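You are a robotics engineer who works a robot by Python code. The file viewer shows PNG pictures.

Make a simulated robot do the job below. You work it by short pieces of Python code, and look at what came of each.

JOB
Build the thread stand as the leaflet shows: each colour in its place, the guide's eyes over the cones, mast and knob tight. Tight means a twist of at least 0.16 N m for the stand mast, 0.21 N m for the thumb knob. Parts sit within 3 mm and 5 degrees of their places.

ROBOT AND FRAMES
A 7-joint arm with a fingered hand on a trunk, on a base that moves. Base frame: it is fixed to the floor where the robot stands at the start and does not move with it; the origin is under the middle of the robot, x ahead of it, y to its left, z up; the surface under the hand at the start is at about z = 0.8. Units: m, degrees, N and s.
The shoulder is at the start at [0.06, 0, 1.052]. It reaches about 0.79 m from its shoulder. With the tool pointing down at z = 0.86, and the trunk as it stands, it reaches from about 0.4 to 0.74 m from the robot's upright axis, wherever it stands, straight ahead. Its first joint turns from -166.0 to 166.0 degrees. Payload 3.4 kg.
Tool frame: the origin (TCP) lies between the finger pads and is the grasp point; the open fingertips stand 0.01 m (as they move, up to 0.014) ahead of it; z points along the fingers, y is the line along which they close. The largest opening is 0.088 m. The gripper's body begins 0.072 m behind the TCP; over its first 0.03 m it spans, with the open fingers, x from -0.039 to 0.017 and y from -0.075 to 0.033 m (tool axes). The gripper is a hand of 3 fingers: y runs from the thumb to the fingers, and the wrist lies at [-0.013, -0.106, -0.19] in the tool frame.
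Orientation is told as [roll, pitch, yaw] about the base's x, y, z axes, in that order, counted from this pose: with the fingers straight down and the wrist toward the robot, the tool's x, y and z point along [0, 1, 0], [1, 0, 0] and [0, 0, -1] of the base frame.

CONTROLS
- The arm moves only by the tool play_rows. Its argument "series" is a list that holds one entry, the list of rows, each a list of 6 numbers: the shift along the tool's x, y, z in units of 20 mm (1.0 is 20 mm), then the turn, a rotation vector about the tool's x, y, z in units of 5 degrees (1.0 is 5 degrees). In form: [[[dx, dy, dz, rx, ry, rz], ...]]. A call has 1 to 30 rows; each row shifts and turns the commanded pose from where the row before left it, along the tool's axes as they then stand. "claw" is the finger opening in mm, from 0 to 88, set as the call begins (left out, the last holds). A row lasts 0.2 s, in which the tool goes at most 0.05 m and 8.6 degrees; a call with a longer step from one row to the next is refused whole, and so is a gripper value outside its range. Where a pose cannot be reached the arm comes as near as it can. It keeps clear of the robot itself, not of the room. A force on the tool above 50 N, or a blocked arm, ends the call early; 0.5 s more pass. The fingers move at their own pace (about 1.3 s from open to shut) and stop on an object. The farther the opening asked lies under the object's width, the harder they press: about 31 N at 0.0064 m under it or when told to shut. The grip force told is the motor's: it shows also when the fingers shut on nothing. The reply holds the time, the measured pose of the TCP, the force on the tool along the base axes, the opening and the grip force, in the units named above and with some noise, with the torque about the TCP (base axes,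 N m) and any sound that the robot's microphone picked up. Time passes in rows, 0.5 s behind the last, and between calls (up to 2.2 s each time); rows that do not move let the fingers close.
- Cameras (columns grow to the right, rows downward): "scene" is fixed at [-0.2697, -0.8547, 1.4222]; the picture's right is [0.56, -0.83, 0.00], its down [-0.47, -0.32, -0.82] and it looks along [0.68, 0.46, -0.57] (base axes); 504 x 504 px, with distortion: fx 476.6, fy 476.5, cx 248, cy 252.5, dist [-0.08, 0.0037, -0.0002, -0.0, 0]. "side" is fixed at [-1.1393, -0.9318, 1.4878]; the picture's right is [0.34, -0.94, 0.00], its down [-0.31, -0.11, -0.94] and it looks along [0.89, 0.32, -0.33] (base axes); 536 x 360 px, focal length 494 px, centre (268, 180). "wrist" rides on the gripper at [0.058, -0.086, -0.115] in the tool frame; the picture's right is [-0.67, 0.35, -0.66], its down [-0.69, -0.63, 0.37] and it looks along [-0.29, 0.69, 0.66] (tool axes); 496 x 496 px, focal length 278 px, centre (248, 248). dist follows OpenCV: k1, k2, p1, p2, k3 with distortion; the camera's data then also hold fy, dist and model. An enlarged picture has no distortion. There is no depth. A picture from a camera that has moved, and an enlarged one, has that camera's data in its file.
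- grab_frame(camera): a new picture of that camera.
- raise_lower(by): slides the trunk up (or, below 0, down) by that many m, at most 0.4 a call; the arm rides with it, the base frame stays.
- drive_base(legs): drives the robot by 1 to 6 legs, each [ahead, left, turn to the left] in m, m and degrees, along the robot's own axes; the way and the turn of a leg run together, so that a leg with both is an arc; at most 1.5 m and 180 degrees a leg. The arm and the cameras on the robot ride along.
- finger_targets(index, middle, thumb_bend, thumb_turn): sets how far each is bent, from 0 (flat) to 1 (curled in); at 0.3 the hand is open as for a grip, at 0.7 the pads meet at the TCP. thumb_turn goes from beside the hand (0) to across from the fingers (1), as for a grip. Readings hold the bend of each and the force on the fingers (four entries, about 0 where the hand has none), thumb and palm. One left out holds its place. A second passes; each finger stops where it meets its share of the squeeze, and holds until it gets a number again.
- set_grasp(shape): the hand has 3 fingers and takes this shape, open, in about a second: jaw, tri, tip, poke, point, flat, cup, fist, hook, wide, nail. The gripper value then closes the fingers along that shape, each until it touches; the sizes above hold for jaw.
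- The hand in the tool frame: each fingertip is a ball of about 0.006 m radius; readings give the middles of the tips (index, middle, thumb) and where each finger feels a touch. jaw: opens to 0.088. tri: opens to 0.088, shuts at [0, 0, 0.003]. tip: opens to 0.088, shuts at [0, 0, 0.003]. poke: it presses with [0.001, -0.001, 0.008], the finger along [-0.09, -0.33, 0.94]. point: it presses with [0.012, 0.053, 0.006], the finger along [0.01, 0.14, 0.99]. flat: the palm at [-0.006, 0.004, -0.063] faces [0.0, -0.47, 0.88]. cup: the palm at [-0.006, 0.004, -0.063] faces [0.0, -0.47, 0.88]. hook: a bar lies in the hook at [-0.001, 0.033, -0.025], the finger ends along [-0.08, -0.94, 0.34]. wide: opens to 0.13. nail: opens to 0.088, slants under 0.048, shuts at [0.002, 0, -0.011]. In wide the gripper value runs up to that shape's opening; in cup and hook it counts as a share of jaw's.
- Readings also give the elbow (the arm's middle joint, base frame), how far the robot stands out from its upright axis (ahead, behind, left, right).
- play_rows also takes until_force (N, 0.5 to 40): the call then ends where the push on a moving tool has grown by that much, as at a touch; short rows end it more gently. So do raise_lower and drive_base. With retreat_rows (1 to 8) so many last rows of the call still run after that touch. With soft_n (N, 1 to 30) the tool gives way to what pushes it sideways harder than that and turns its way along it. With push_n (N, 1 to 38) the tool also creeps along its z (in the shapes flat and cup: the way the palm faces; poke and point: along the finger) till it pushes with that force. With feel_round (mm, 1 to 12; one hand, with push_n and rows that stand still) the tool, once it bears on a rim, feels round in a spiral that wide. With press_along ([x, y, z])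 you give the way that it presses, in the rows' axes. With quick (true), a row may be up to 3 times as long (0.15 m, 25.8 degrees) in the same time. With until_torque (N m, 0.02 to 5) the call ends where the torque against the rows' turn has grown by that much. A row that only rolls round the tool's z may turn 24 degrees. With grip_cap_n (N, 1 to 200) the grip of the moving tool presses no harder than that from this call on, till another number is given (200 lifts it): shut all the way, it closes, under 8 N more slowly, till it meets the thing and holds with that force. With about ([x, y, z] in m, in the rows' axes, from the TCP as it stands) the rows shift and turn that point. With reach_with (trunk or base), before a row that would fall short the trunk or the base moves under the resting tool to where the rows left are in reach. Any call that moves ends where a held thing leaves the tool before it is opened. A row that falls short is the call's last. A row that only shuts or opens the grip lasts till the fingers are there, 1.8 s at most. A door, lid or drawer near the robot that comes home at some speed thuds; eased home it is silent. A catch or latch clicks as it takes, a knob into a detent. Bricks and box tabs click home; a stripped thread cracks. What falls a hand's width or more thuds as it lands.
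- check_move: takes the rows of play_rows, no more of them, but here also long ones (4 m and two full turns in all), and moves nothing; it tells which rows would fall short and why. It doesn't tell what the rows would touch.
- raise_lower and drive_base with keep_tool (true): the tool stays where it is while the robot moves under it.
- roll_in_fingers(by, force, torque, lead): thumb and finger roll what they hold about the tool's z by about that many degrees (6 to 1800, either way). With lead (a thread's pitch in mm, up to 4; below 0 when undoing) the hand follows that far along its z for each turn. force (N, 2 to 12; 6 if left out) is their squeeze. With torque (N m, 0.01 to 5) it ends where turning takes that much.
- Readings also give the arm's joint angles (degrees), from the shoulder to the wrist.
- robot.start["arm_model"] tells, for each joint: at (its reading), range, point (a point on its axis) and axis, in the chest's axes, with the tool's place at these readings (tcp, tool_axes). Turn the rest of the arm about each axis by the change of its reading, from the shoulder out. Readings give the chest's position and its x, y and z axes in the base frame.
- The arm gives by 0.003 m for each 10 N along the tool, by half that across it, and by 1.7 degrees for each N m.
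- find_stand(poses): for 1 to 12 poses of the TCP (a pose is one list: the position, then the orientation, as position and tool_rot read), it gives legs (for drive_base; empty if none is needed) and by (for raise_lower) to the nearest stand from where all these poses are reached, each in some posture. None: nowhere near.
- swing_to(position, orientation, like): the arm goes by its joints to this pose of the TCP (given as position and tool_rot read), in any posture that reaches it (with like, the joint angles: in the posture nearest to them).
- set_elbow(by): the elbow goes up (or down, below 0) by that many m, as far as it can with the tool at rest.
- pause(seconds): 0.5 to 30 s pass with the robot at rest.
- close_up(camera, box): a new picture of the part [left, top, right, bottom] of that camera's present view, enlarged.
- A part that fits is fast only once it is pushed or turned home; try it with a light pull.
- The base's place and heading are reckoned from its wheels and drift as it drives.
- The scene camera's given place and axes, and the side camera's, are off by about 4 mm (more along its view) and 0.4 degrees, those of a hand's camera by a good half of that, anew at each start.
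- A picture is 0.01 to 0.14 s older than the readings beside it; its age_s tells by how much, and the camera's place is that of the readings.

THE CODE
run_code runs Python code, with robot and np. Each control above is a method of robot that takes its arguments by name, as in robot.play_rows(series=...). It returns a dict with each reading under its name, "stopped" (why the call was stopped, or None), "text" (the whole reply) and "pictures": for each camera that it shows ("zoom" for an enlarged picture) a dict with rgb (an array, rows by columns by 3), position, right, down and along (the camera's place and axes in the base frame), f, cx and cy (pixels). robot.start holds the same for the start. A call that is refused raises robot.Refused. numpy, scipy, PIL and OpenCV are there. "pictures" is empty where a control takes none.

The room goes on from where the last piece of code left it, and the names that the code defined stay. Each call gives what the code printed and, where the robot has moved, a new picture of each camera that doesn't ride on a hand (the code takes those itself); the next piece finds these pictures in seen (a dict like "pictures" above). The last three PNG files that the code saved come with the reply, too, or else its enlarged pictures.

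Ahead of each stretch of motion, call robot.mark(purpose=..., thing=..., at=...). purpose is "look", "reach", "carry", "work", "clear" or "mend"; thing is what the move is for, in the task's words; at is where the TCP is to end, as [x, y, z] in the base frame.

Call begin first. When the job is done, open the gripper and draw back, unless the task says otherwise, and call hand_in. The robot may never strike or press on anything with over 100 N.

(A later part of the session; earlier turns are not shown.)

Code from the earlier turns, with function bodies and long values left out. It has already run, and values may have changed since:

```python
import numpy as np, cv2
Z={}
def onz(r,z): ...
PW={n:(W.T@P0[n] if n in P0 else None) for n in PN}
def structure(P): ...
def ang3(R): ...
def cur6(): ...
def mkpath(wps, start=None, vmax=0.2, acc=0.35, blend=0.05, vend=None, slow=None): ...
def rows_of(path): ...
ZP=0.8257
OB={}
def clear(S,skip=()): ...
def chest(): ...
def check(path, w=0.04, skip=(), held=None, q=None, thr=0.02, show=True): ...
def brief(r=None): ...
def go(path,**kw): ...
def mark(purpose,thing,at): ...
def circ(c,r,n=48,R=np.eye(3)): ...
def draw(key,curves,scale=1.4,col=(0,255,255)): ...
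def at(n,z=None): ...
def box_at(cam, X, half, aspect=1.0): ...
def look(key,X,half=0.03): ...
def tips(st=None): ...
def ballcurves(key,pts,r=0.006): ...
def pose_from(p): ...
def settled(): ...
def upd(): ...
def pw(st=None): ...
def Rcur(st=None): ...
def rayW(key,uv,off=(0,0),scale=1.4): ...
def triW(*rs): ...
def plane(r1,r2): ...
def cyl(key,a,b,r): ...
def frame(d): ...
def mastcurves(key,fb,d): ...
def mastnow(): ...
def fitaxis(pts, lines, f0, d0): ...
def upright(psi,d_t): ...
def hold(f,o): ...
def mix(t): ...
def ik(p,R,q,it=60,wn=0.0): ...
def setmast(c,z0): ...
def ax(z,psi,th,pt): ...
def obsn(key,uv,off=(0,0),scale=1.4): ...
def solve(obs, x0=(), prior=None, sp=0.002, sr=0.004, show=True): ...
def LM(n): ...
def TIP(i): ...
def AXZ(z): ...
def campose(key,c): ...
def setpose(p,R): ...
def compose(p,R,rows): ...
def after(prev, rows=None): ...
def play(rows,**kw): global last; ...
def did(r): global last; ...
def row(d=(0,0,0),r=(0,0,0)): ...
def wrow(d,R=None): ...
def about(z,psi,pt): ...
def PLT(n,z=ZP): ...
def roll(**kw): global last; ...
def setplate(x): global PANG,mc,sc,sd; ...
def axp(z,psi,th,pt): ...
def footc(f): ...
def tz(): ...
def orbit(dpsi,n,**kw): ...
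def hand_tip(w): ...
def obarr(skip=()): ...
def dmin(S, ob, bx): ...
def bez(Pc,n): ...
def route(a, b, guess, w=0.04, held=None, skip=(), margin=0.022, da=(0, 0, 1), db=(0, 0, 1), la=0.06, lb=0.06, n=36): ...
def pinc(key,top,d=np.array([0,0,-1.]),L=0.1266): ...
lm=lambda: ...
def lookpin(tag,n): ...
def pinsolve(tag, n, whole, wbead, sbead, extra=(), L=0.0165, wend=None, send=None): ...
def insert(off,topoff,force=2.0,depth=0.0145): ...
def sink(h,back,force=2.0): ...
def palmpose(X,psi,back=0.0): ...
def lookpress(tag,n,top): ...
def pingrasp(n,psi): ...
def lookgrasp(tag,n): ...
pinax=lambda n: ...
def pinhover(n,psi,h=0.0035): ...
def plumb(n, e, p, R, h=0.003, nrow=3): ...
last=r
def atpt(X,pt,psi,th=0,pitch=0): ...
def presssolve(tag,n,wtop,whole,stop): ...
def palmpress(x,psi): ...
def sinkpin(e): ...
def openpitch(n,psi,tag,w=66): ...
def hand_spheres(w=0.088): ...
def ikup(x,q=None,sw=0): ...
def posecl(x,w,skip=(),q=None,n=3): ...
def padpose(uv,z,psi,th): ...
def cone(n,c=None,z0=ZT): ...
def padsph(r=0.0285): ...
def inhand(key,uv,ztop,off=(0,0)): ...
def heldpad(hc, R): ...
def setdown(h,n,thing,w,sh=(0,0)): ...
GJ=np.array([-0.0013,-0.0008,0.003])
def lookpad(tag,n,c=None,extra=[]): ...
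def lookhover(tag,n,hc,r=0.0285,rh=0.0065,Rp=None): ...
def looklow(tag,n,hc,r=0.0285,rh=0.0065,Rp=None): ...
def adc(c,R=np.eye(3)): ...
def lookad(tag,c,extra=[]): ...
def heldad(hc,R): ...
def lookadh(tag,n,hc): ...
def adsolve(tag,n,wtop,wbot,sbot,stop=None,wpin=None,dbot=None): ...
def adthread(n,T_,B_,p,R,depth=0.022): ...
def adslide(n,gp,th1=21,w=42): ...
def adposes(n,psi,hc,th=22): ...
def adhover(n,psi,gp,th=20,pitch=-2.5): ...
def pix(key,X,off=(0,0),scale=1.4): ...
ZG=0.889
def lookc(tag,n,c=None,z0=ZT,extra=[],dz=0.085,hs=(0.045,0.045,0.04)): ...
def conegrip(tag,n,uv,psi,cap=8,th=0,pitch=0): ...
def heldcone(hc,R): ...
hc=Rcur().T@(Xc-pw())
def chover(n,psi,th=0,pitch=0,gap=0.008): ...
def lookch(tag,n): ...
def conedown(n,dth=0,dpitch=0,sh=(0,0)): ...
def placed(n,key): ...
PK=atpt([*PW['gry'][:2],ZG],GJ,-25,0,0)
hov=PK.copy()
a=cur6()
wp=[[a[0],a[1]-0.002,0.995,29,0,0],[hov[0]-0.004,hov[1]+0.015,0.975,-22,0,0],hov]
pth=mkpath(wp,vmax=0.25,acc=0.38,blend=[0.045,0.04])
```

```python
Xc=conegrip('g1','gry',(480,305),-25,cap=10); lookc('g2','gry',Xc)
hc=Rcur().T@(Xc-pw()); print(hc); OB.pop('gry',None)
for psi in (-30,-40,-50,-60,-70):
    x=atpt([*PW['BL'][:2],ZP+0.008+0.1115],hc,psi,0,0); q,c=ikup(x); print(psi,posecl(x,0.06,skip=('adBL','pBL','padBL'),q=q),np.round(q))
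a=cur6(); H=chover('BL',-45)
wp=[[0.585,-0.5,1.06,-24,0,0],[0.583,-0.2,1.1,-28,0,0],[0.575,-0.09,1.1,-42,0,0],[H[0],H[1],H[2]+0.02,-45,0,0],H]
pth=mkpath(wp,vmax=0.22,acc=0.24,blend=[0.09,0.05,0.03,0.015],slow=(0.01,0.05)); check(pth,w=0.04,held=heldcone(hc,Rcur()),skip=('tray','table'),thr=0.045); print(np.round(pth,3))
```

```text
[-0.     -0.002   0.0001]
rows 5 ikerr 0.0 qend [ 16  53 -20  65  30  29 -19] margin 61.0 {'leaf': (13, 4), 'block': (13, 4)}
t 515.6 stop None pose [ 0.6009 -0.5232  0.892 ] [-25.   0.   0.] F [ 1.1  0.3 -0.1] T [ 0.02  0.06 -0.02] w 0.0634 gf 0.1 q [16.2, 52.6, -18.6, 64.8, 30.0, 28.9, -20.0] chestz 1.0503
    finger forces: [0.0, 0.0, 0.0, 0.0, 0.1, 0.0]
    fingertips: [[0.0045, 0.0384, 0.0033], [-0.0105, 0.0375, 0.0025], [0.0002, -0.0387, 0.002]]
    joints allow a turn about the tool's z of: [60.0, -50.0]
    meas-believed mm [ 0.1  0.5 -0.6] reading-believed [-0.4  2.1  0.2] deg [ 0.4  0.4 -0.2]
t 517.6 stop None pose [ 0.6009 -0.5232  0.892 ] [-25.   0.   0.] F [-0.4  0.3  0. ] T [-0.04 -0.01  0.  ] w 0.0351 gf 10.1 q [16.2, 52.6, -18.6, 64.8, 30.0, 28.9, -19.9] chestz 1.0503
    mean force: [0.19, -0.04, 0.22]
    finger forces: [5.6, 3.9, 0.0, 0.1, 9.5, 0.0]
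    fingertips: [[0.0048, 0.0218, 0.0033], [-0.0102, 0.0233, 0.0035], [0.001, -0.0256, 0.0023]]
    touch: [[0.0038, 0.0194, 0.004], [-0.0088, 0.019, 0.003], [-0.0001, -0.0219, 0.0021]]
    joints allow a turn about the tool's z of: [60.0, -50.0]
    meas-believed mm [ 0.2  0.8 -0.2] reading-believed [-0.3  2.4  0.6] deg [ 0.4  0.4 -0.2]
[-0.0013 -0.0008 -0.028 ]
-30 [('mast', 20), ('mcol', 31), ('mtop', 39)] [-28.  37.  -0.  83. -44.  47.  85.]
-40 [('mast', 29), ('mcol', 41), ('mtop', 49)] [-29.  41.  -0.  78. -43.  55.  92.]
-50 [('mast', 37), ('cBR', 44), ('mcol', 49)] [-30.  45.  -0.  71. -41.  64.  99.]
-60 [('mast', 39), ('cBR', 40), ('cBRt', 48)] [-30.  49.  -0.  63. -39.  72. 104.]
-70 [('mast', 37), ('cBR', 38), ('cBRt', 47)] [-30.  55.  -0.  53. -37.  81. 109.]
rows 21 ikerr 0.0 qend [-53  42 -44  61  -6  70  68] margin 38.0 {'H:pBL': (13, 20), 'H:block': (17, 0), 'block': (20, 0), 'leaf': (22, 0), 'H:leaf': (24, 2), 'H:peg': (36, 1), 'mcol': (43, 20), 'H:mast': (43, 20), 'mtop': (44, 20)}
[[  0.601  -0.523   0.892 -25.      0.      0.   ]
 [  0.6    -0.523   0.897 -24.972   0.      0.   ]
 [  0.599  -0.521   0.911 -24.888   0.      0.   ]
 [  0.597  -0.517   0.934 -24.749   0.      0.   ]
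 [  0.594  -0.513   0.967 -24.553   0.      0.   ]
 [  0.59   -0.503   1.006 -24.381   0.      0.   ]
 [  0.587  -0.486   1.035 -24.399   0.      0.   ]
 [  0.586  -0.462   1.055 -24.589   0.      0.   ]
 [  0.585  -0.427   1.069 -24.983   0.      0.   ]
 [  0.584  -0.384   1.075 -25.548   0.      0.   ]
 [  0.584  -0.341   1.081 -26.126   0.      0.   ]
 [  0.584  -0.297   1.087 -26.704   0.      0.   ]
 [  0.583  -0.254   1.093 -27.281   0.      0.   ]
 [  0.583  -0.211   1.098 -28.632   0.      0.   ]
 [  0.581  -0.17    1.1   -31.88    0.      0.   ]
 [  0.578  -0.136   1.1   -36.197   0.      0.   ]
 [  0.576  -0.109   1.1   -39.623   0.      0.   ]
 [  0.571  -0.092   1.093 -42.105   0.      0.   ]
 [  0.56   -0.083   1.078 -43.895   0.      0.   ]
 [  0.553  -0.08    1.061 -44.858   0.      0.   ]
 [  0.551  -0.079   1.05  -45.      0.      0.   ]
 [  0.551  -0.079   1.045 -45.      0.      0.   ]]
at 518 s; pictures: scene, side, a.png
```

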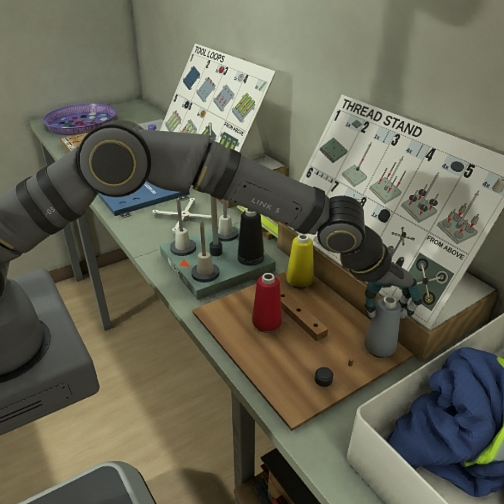

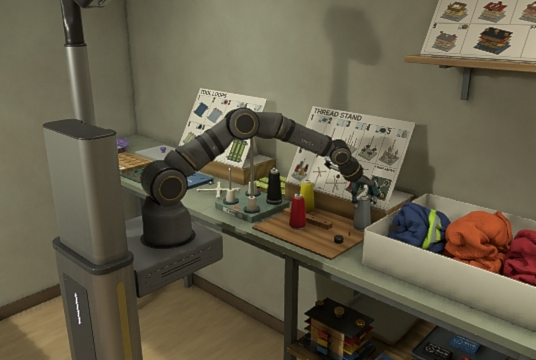

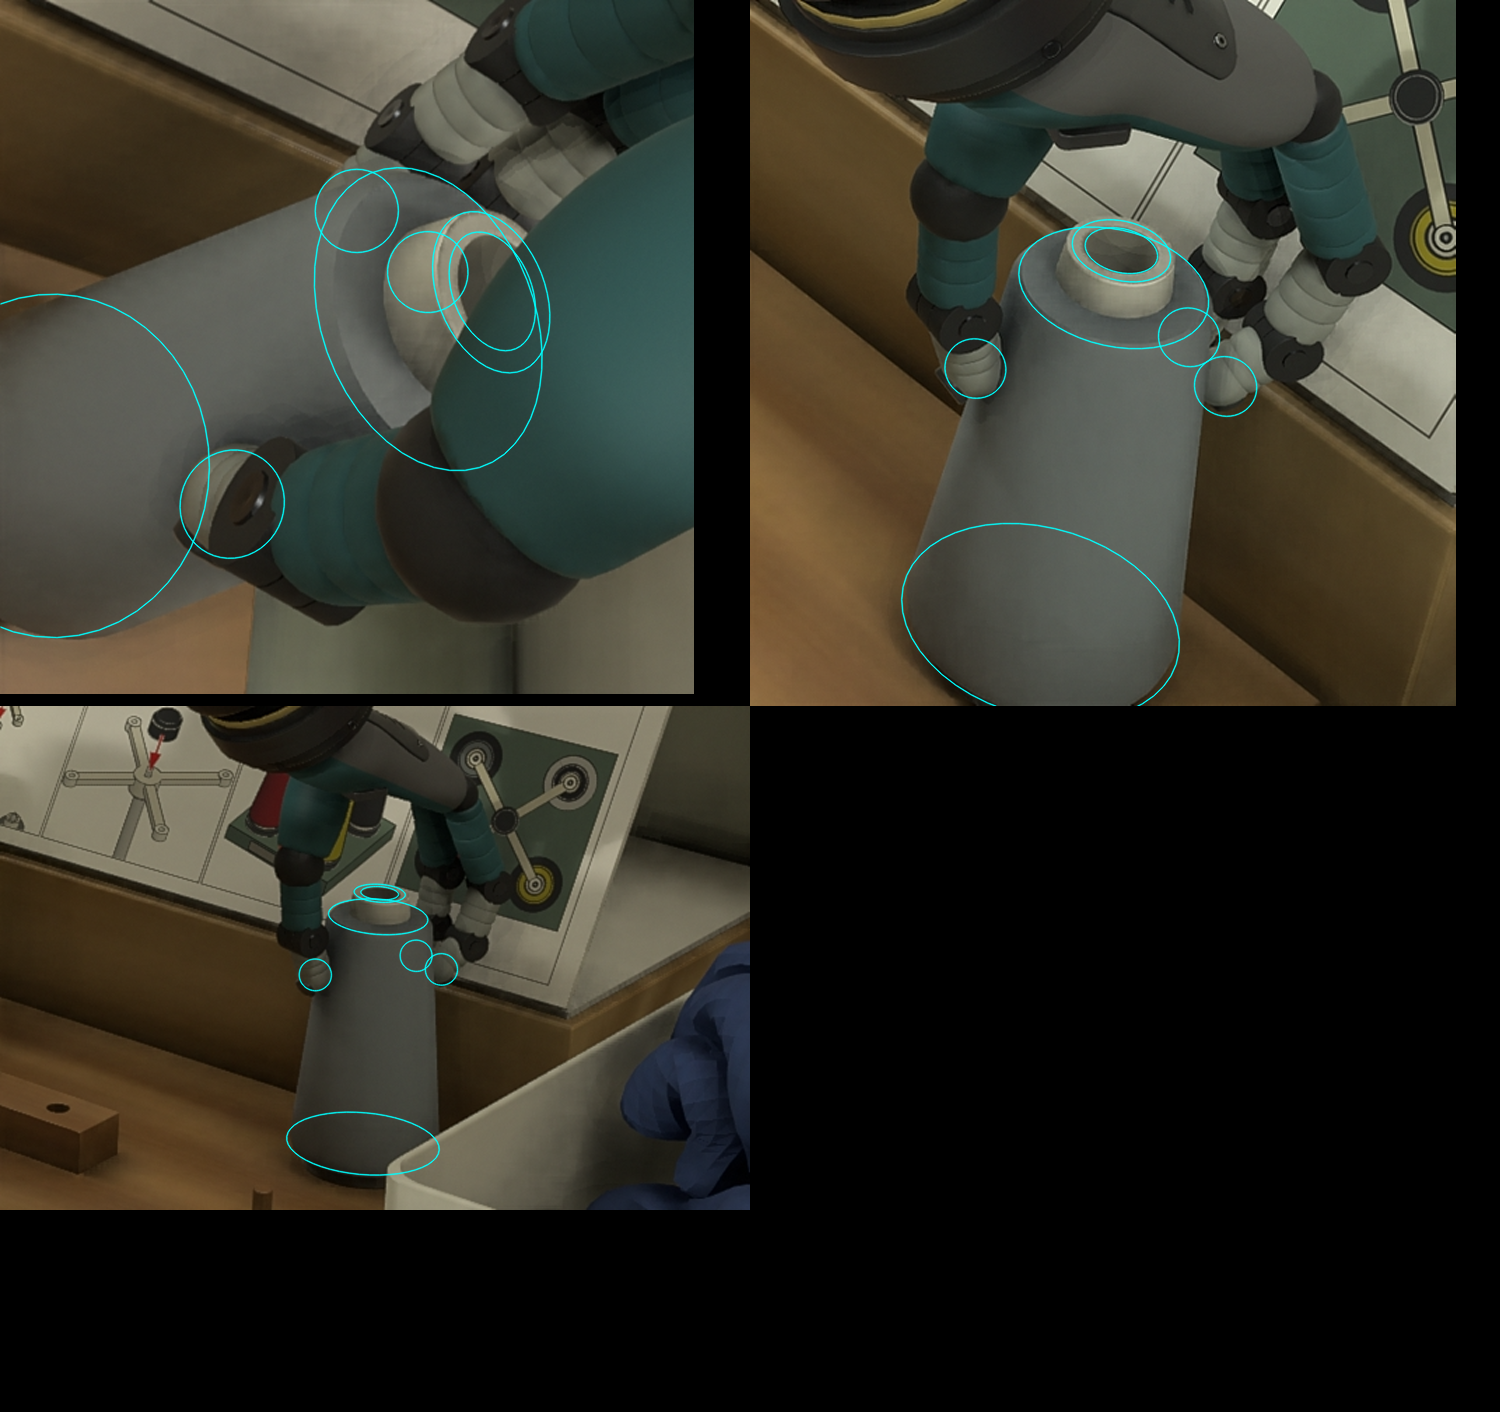

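```python
a=cur6(); H=chover('BL',-48)
wp=[[a[0]-0.002,a[1],0.94,-25,0,0],[0.585,-0.48,1.06,-24,0,0],[0.583,-0.2,1.1,-29,0,0],[0.575,-0.09,1.1,-44,0,0],[H[0],H[1],H[2]+0.02,-48,0,0],H]
pth=mkpath(wp,vmax=0.22,acc=0.24,blend=[0.03,0.08,0.05,0.03,0.015],slow=(0.01,0.05)); check(pth,w=0.04,held=heldcone(hc,Rcur()),skip=('tray','table'),thr=0.045)
r=robot.check_move(series=[rows_of(pth)]); print(r['text'][:300])
if 'short' not in r['text'] or 'no row' in r['text'].lower():
    mark('carry','grey cone',[*PW['BL'][:2],0.917]); go(pth); lookch('g3','BL')
```

```text
rows 21 ikerr 0.0 qend [-53  44 -44  59  -6  72  70] margin 36.0 {'H:pBL': (13, 20), 'H:block': (16, 0), 'block': (20, 0), 'leaf': (22, 0), 'H:leaf': (23, 3), 'H:peg': (37, 1), 'mcol': (42, 20), 'H:mast': (43, 20), 'mtop': (44, 20)}
every row is in reach
fingertips at the last pose, as now bent (base frame): [[0.488, -0.304, 1.044], [0.475, -0.31, 1.044], [0.469, -0.26, 1.045]]
t 523.0 stop None pose [ 0.5514 -0.0791  1.0455] [-48.   0.   0.] F [-0.3  0.2 -1. ] T [ 0.01  0.04 -0.01] w 0.0344 gf 9.9 q [-54.2, 44.0, -46.6, 59.2, -3.9, 72.0, 69.7] chestz 1.0502
    finger forces: [5.6, 4.0, 0.1, 0.0, 9.2, 0.0]
    fingertips: [[0.006, 0.0218, 0.0028], [-0.0089, 0.0231, 0.004], [0.0009, -0.0244, 0.0021]]
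    touch: [[0.004, 0.0193, 0.0037], [-0.0083, 0.0194, 0.0039], [0.0007, -0.0221, 0.0026]]
    joints allow a turn about the tool's z of: [20.0, -140.0]
    meas-believed mm [-1.2  1.3  1.6] reading-believed [-1.9  1.   1.8] deg [ 0.2  0.3 -0. ]
at 523 s; pictures: scene, side, a.png
```

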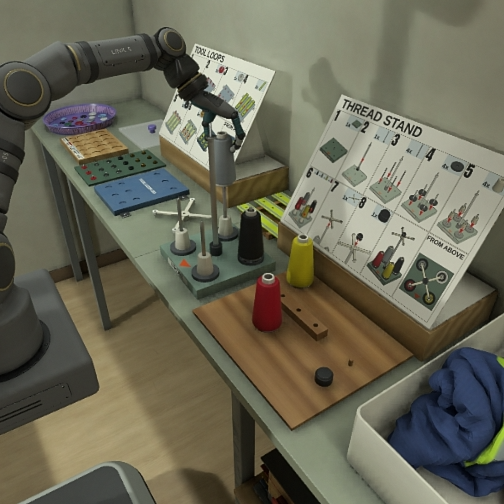

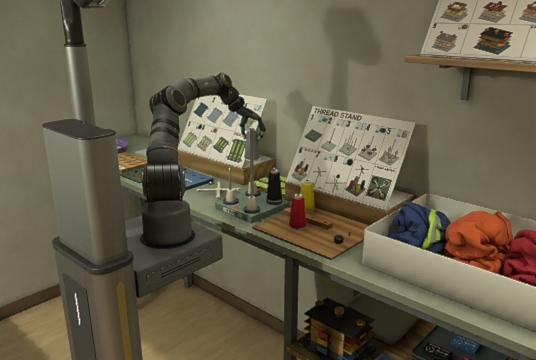

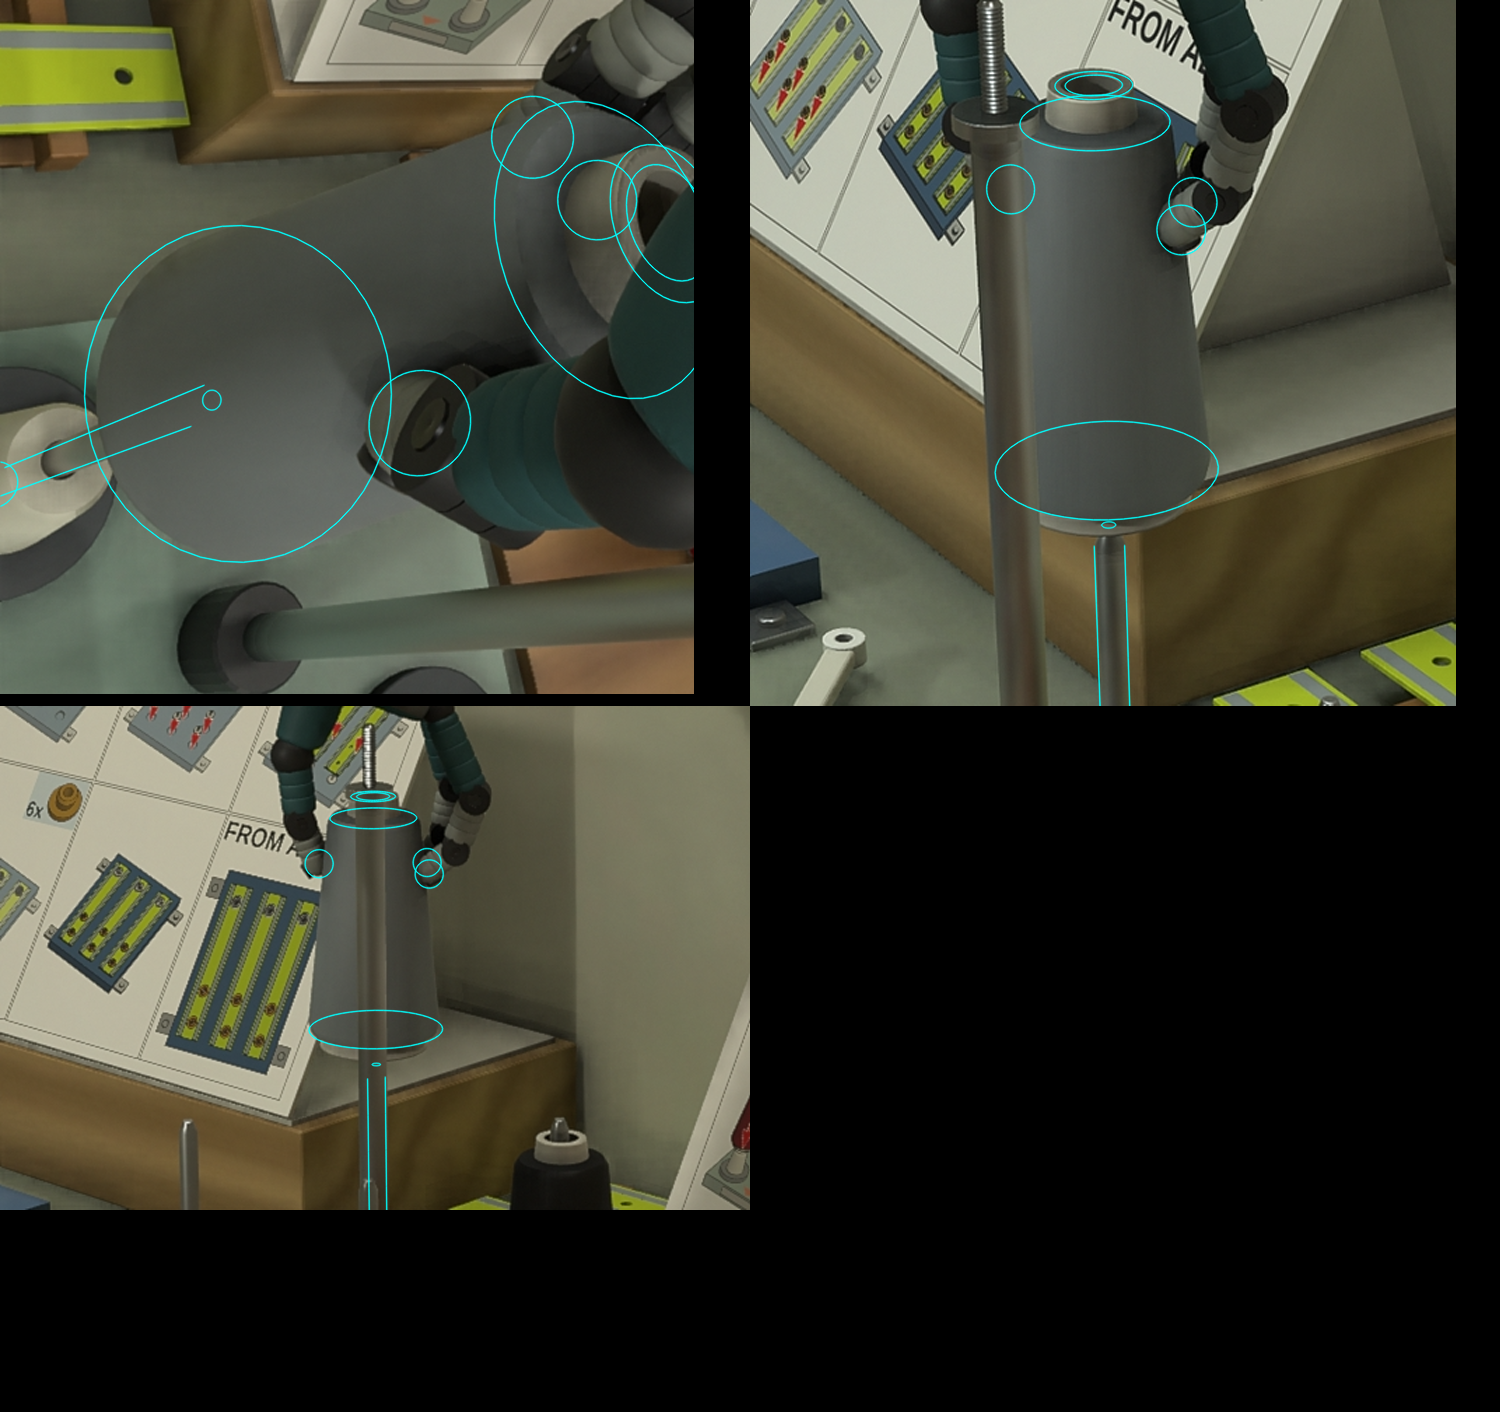

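```python
a=cur6(); lo=a.copy(); lo[2]=0.917
q=check(mkpath([lo]),w=0.06,skip=('adBL','pBL','padBL'),thr=0.05)
conedown('BL',dpitch=0,sh=(0.0012,0.0002))
lookc('g4','BL',PW['BL'],ZP+0.008,dz=0.055,hs=(0.055,0.05,0.045))
```

```text
rows 7 ikerr 0.0 qend [-57  52 -45  73  -2  55  77] margin 43.0 {'mcol': (32, 3), 'mast': (36, 3), 'mtop': (39, 2), 'cBR': (45, 6)}
t 525.6 stop None pose [ 0.5526 -0.0789  0.9315] [-48.   0.   0.] F [-0.1 -0.7 -0.5] T [ 0.    0.02 -0.02] w 0.0345 gf 10.1 q [-56.2, 50.4, -44.5, 71.8, -3.4, 56.5, 76.9] chestz 1.0502
    finger forces: [5.6, 4.1, 0.1, 0.0, 9.3, 0.0]
    fingertips: [[0.006, 0.0218, 0.0028], [-0.0089, 0.0231, 0.004], [0.0009, -0.0244, 0.0021]]
    touch: [[0.0034, 0.0185, 0.0039], [-0.0083, 0.0211, 0.0044], [0.0, -0.0213, 0.0036]]
    joints allow a turn about the tool's z of: [30.0, -150.0]
    meas-believed mm [-1.9  0.6  1.7] reading-believed [-1.5  1.6  2.1] deg [ 0.1  0.2 -0. ]
t 527.9 stop stopped in row 7: the force on the tool changed by as much as was asked; the commanded pose now lies on the row's line, as far along as the tool got pose [ 0.5536 -0.0778  0.9162] [-48.    0.    0.1] F [ 0.2 -0.5  0.9] T [-0.01 -0.02  0.01] w 0.0345 gf 10.3 q [-56.0, 51.8, -44.0, 72.4, -3.1, 54.7, 77.8] chestz 1.0502
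    finger forces: [5.6, 4.2, 0.0, 0.1, 9.3, 0.1]
    fingertips: [[0.0049, 0.0222, 0.0027], [-0.0094, 0.0213, 0.0035], [0.0014, -0.026, 0.0025]]
    touch: [[0.0039, 0.0188, 0.0035], [-0.0089, 0.0186, 0.0032], [0.0016, -0.0216, 0.0033]]
    joints allow a turn about the tool's z of: [40.0, -150.0]
    stopped in row 7: the force on the tool changed by as much as was asked; the commanded pose now lies on the row's line, as far along as the tool got
    meas-believed mm [-1.9  0.6  1.7] reading-believed [-1.7 -0.3  2.2] deg [ 0.1  0.2 -0. ]
down 15.3 top z 0.944240161688657
at 528 s; pictures: scene, side, a.png
```

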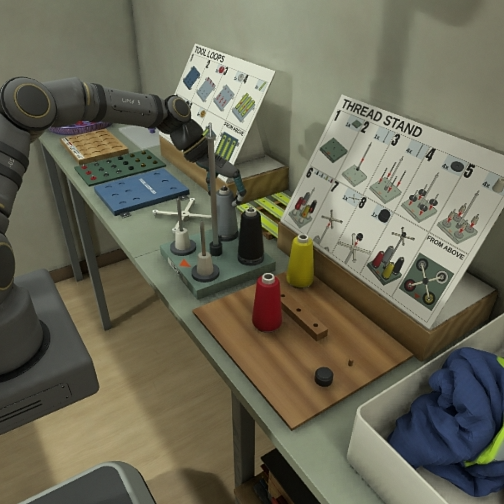

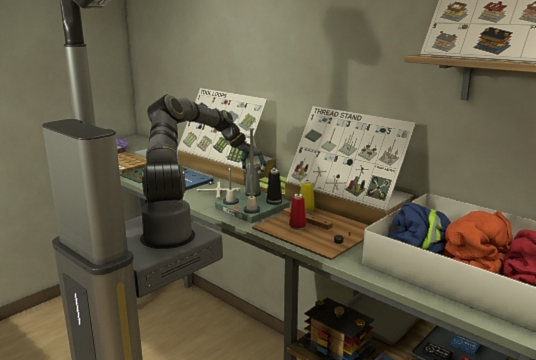

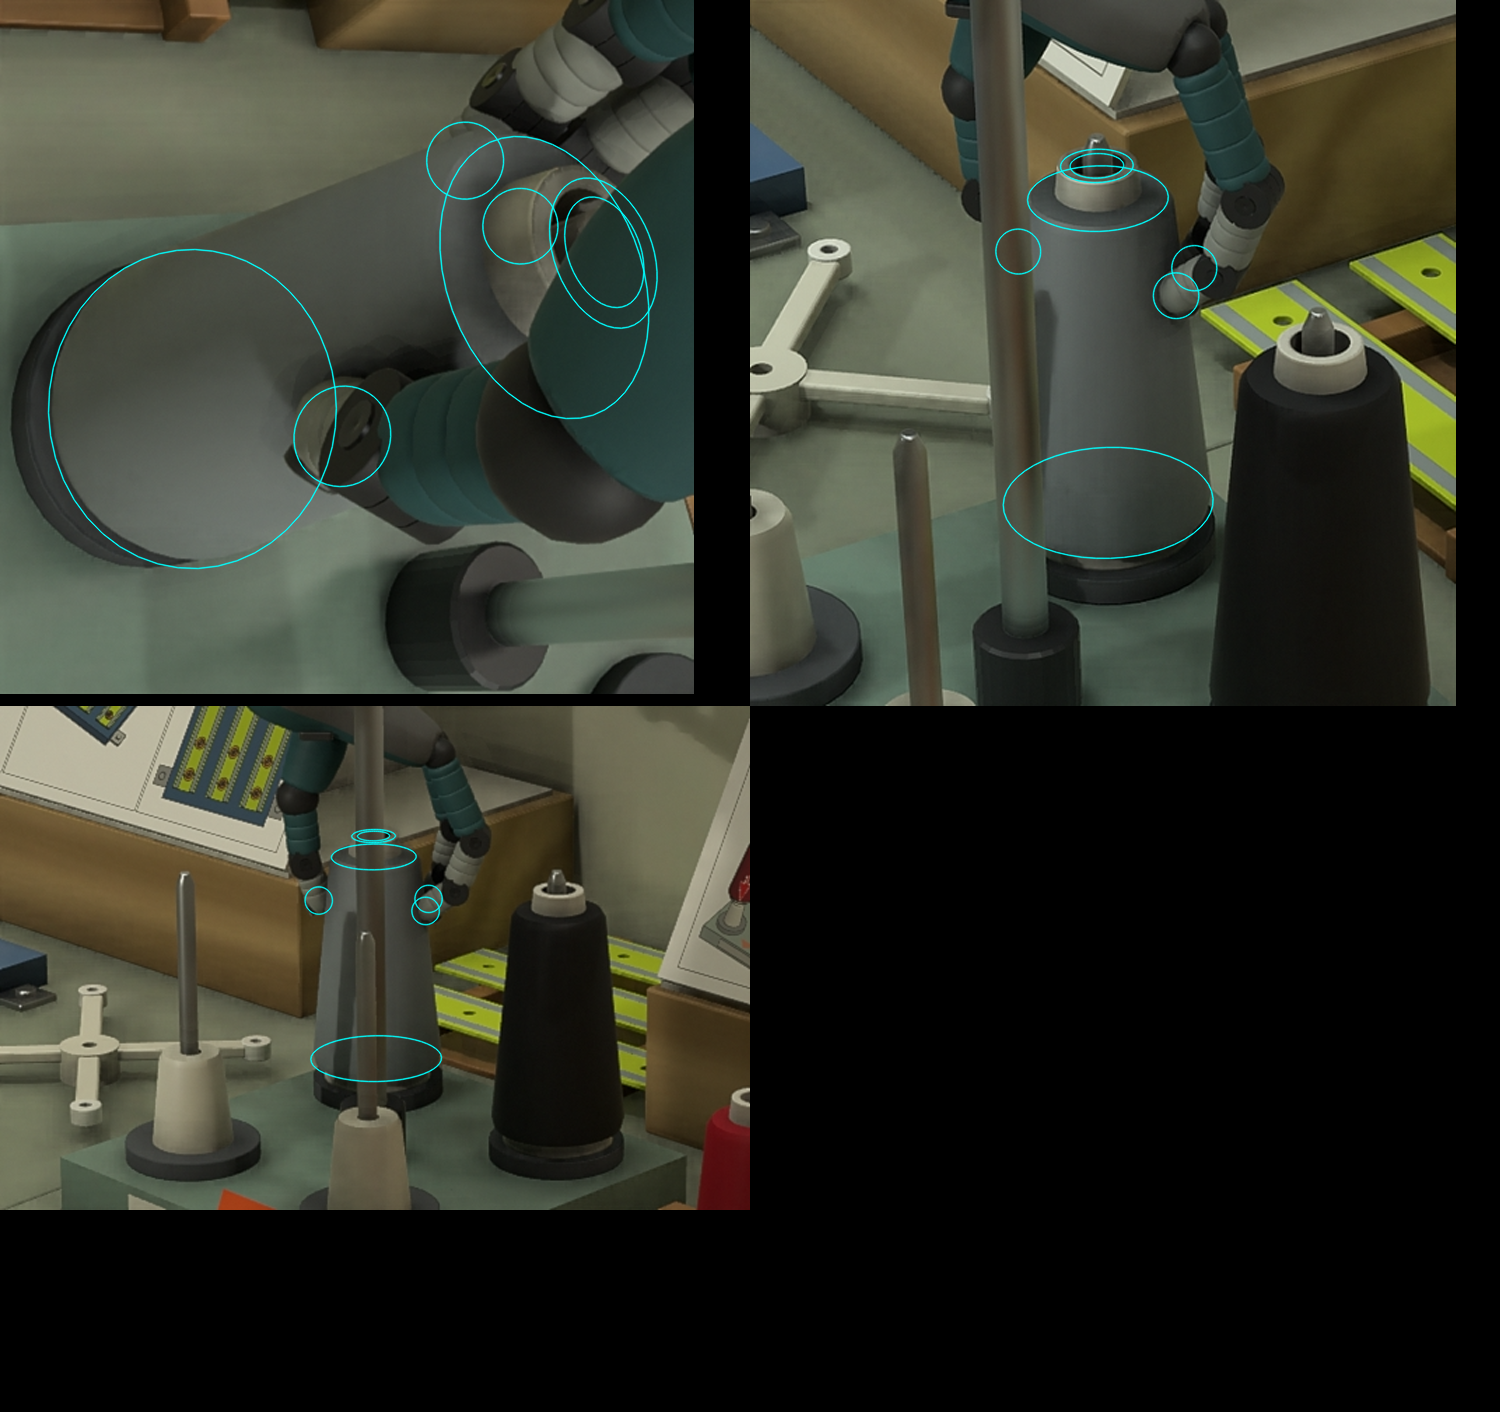

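```python
placed('BL','cBL')
PK=atpt([*PW['yel'][:2],ZG],GJ,22,0,0); hov=PK.copy(); hov[2]=0.937
a=cur6()
wp=route(a,hov,[[0.565,-0.085,1.1,-42,0],[0.59,-0.24,1.1,0,0]],w=0.064,skip=('tray','table'),margin=0.032,la=0.08,lb=0.06)
pth=mkpath(wp,vmax=0.25,acc=0.38,blend=0.01); check(pth,w=0.064,skip=('tray','table'),thr=0.045); print(np.round(pth,3))
```

```text
route len, slack [ 0.413 -0.001]
rows 14 ikerr 0.0 qend [ 15  37   6  80  29  35 -54] margin 49.0 {'cBL': (4, 0), 'cBLt': (13, 0), 'pBL': (15, 0), 'yel': (17, 13), 'mcol': (30, 3), 'mtop': (31, 8), 'leaf': (32, 8), 'mast': (35, 3), 'adBL': (43, 0)}
[[  0.554  -0.078   0.916 -48.035   0.05    0.073]
 [  0.554  -0.078   0.923 -47.892  -0.108   0.073]
 [  0.557  -0.079   0.943 -47.056  -0.971   0.072]
 [  0.567  -0.086   0.969 -43.94   -3.628   0.068]
 [  0.588  -0.102   0.99  -38.188  -6.743   0.06 ]
 [  0.608  -0.125   1.003 -31.439  -8.039   0.051]
 [  0.625  -0.151   1.009 -24.252  -7.525   0.041]
 [  0.634  -0.179   1.011 -16.788  -5.943   0.032]
 [  0.637  -0.206   1.009  -9.11   -4.004   0.024]
 [  0.634  -0.232   1.003  -1.287  -2.195   0.017]
 [  0.626  -0.256   0.992   6.574  -0.812   0.01 ]
 [  0.615  -0.276   0.977  14.094  -0.036   0.005]
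 [  0.605  -0.289   0.96   19.315   0.105   0.002]
 [  0.6    -0.294   0.944  21.569   0.029   0.   ]
 [  0.599  -0.295   0.937  22.      0.      0.   ]]
at 528 s; pictures: none, as the robot has not moved
```

```python
wp=route(a,hov,[[0.565,-0.085,1.1,-42,0],[0.59,-0.24,1.1,0,0]],w=0.064,skip=('tray','table'),margin=0.048,la=0.10,lb=0.06)
pth=mkpath(wp,vmax=0.25,acc=0.38,blend=0.01); check(pth,w=0.064,skip=('tray','table'),thr=0.05); print(np.round(pth,3))
r=robot.check_move(series=[rows_of(pth)]); print(r['text'][:100])
```

```text
route len, slack [0.491 0.   ]
rows 15 ikerr 0.0 qend [  8  37  -4  80  38  37 -58] margin 50.0 {'cBL': (4, 0), 'cBLt': (13, 0), 'pBL': (15, 0), 'yel': (17, 14), 'mcol': (29, 2), 'mtop': (29, 3), 'leaf': (33, 14), 'mast': (33, 2), 'adBL': (43, 0), 'cBR': (46, 0)}
[[  0.554  -0.078   0.916 -48.035   0.05    0.073]
 [  0.554  -0.078   0.924 -47.96    0.026   0.073]
 [  0.555  -0.079   0.946 -47.684  -0.058   0.073]
 [  0.559  -0.083   0.982 -46.33   -0.386   0.071]
 [  0.568  -0.095   1.025 -42.64   -0.956   0.066]
 [  0.58   -0.113   1.057 -36.58   -1.346   0.059]
 [  0.59   -0.136   1.075 -28.895  -1.312   0.05 ]
 [  0.598  -0.161   1.081 -20.537  -0.928   0.041]
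 [  0.602  -0.186   1.078 -12.083  -0.392   0.033]
 [  0.604  -0.211   1.068  -3.792   0.12    0.024]
 [  0.604  -0.236   1.052   4.177   0.474   0.017]
 [  0.603  -0.26    1.029  11.606   0.574   0.01 ]
 [  0.601  -0.281   0.998  17.857   0.378   0.004]
 [  0.6    -0.292   0.966  21.048   0.116   0.001]
 [  0.599  -0.294   0.944  21.845   0.021   0.   ]
 [  0.599  -0.295   0.937  22.      0.      0.   ]]
every row is in reach
fingertips at the last pose, as now bent (base frame): [[0.459, -0.498, 0.935]
at 528 s; pictures: scene, side
```

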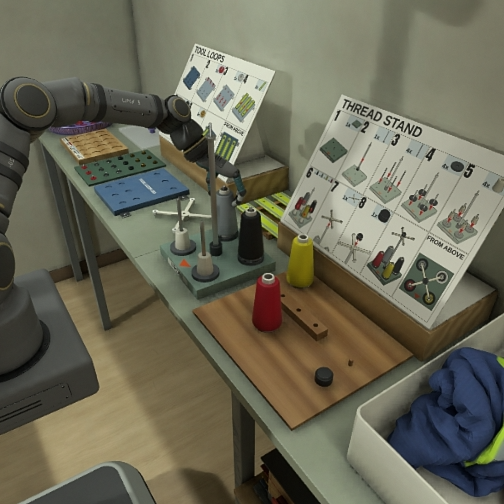

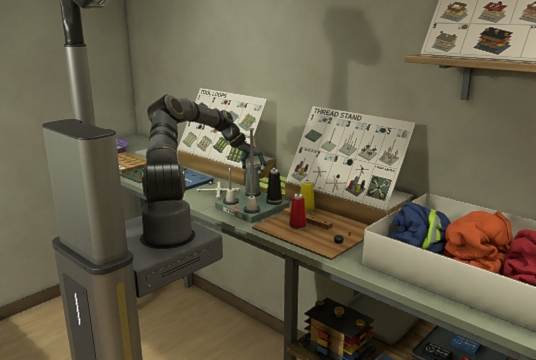

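```python
mark('clear','grey cone',pw()); play([row()],claw=64)
mark('reach','yellow cone',PK); go(pth); lookc('y1','yel')
```

```text
t 529.2 stop None pose [ 0.5536 -0.0778  0.9162] [-48.    0.    0.1] F [ 0.6  0.  -0.1] T [0.   0.02 0.  ] w 0.0648 gf 0.0 q [-56.2, 51.8, -44.0, 72.6, -3.2, 54.6, 77.9] chestz 1.0502
    mean force: [0.19, -0.21, 0.35]
    finger forces: [0.0, 0.0, 0.0, 0.0, 0.0, 0.0]
    fingertips: [[0.0064, 0.0378, 0.0035], [-0.0098, 0.038, 0.0033], [0.0008, -0.0386, 0.0028]]
    joints allow a turn about the tool's z of: [40.0, -150.0]
    meas-believed mm [-2.3 -0.7  1.8] reading-believed [-2.3 -0.1  1.7] deg [ 0.1  0.2 -0. ]
t 532.8 stop None pose [ 0.5991 -0.2949  0.937 ] [22.  0.  0.] F [-0.1  0.5  0.7] T [-0.04  0.02  0.  ] w 0.0654 gf 0.2 q [10.0, 36.5, -1.7, 80.7, 37.2, 35.7, -58.7] chestz 1.0502
    finger forces: [0.0, 0.0, 0.1, 0.0, 0.0, 0.1]
    fingertips: [[0.0059, 0.0374, 0.003], [-0.0098, 0.038, 0.0033], [0.0008, -0.0386, 0.0028]]
    joints allow a turn about the tool's z of: [120.0, -50.0]
    meas-believed mm [-2.7  0.2  1.5] reading-believed [-2.5  0.6  1.1] deg [ 0.1 -0.  -0.6]
at 533 s; pictures: scene, side, a.png
```

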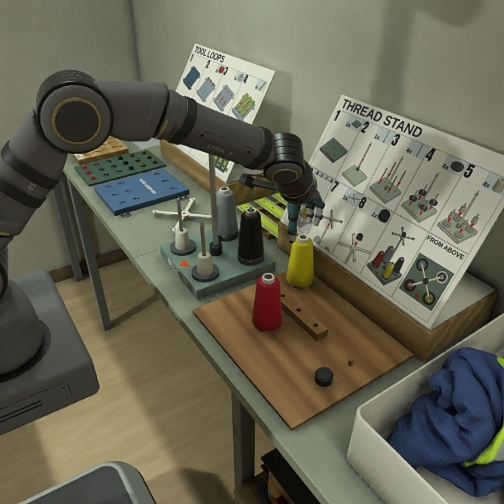

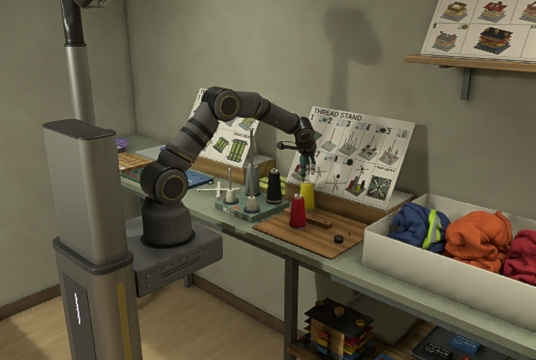

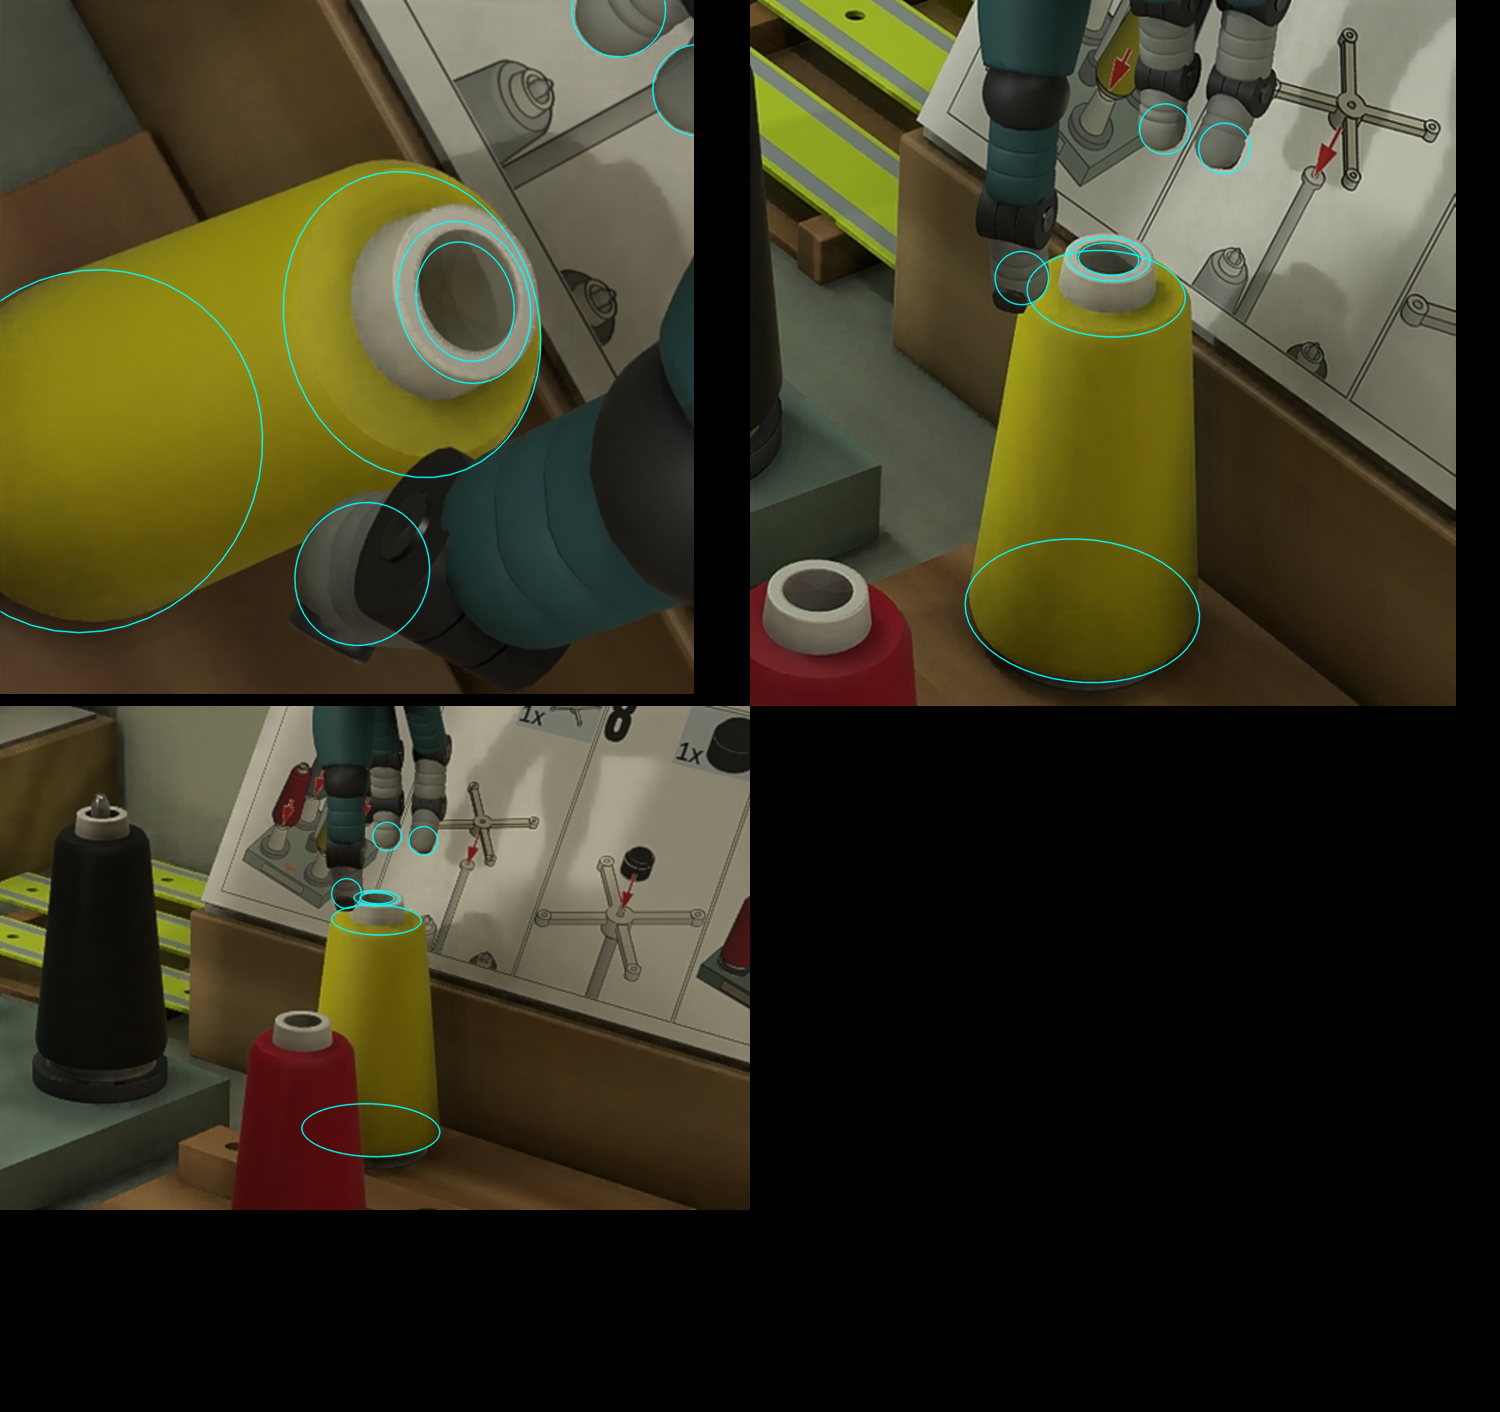

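```python
X=onz(rayW('w_y1',(467,290)),0.92); d=X-PW['yel']; d[2]=0; print(d)
setpose(pw()-d*0.9+[0,0,0.0005],Rcur()); Z['w_y1']['st']=dict(last)
Xc=conegrip('y1','yel',(467,290),22,cap=10); lookc('y2','yel',Xc)
hc=Rcur().T@(Xc-pw()); print(hc); OB.pop('yel',None)
for psi in (-10,0,10,20,30,40):
    x=atpt([*PW['FR'][:2],ZP+0.008+0.1115],hc,psi,0,0); q,c=ikup(x); print(psi,posecl(x,0.064,skip=('adFR','pFR','padFR'),q=q),np.round(q))
a=cur6(); H=chover('FR',12)
wp=[[a[0]-0.002,a[1],0.94,22,0,0],[0.54,-0.28,1.05,19,0,0],[H[0]+0.005,H[1]-0.012,H[2]+0.022,13,0,0],H]
pth=mkpath(wp,vmax=0.2,acc=0.24,blend=[0.03,0.07,0.03],slow=(0.01,0.05)); check(pth,w=0.04,held=heldcone(hc,Rcur()),skip=('tray','table'),thr=0.045); print(np.round(pth,3))
```

```text
[0.0008 0.001  0.    ]
[0.0005 0.     0.0001]
rows 5 ikerr 0.0 qend [ 11  42   1  81  39  31 -63] margin 66.0 {'leaf': (12, 4), 'block': (13, 4)}
t 534.2 stop None pose [ 0.5995 -0.2949  0.892 ] [22.  0.  0.] F [-0.1 -0.4 -0.7] T [-0.01  0.02  0.  ] w 0.0654 gf 0.1 q [12.0, 41.3, 1.5, 82.0, 39.7, 30.2, -63.6] chestz 1.0502
    finger forces: [0.0, 0.1, 0.0, 0.0, 0.0, 0.1]
    fingertips: [[0.0059, 0.0374, 0.003], [-0.0098, 0.038, 0.0033], [0.0008, -0.0386, 0.0028]]
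    joints allow a turn about the tool's z of: [120.0, -50.0]
    meas-believed mm [0.2 2.  0.5] reading-believed [-0.4  1.6  0.7] deg [ 0.2 -0.  -0.6]
t 536.6 stop None pose [ 0.5995 -0.2949  0.892 ] [22.  0.  0.] F [ 0.5 -1.   0.1] T [ 0.   -0.01  0.02] w 0.0357 gf 7.0 q [12.1, 41.2, 1.6, 82.1, 39.8, 30.1, -63.7] chestz 1.0502
    mean force: [0.05, -0.03, 0.03]
    finger forces: [4.2, 2.7, 0.1, 0.0, 6.5, 0.1]
    fingertips: [[0.0051, 0.0214, 0.0028], [-0.0087, 0.0228, 0.0032], [0.0002, -0.0268, 0.0019]]
    touch: [[0.0042, 0.018, 0.0041], [-0.0077, 0.019, 0.0039], [-0.0007, -0.0229, 0.0036]]
    joints allow a turn about the tool's z of: [120.0, -50.0]
    meas-believed mm [-0.1  1.7  0.8] reading-believed [-0.6  1.3  0.9] deg [ 0.2 -0.  -0.7]
[-0.0013 -0.0008 -0.028 ]
-10 [('cBR', 37), ('mast', 40), ('cBRt', 46)] [-15.   6.  -0. 129. -57.  17.  75.]
0 [('mast', 33), ('cBR', 37), ('cBRt', 47)] [-12.   6.  -0. 130. -41.  10.  50.]
10 [('mast', 26), ('cBR', 36), ('cBRt', 45)] [ -8.   6.  -0. 130.  12.   7. -14.]
20 [('mast', 21), ('cBR', 36), ('cBRt', 46)] [ -5.   7.  -0. 129.  49.  13. -61.]
30 [('mast', 19), ('cBR', 39), ('cBRt', 48)] [ -2.   8.  -0. 127.  57.  20. -79.]
40 [('mast', 19), ('cBR', 43), ('cBRt', 52)] [  1.  10.  -0. 124.  58.  28. -89.]
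rows 14 ikerr 0.0 qend [ -6  -8   1 119   6  33  -9] margin 28.0 {'H:pFR': (13, 13), 'H:block': (17, 0), 'block': (20, 0), 'leaf': (21, 0), 'H:leaf': (24, 2), 'mcol': (26, 13), 'mast': (28, 13), 'H:holder': (29, 1), 'mtop': (34, 13), 'H:plate': (38, 1), 'H:cBR': (43, 7), 'H:mast': (44, 13)}
[[ 0.599 -0.295  0.892 22.     0.     0.   ]
 [ 0.599 -0.295  0.896 22.     0.     0.   ]
 [ 0.599 -0.295  0.909 22.     0.     0.   ]
 [ 0.596 -0.294  0.931 21.912  0.     0.   ]
 [ 0.587 -0.292  0.959 21.467  0.     0.   ]
 [ 0.571 -0.288  0.991 20.607  0.     0.   ]
 [ 0.555 -0.282  1.017 19.757  0.     0.   ]
 [ 0.537 -0.272  1.037 18.732  0.     0.   ]
 [ 0.516 -0.258  1.051 17.515  0.     0.   ]
 [ 0.493 -0.239  1.058 16.102  0.     0.   ]
 [ 0.469 -0.219  1.063 14.619  0.     0.   ]
 [ 0.451 -0.203  1.064 13.464  0.     0.   ]
 [ 0.441 -0.191  1.057 12.605  0.     0.   ]
 [ 0.438 -0.186  1.049 12.165  0.     0.   ]
 [ 0.437 -0.184  1.045 12.     0.     0.   ]]
at 537 s; pictures: scene, side, a.png
```

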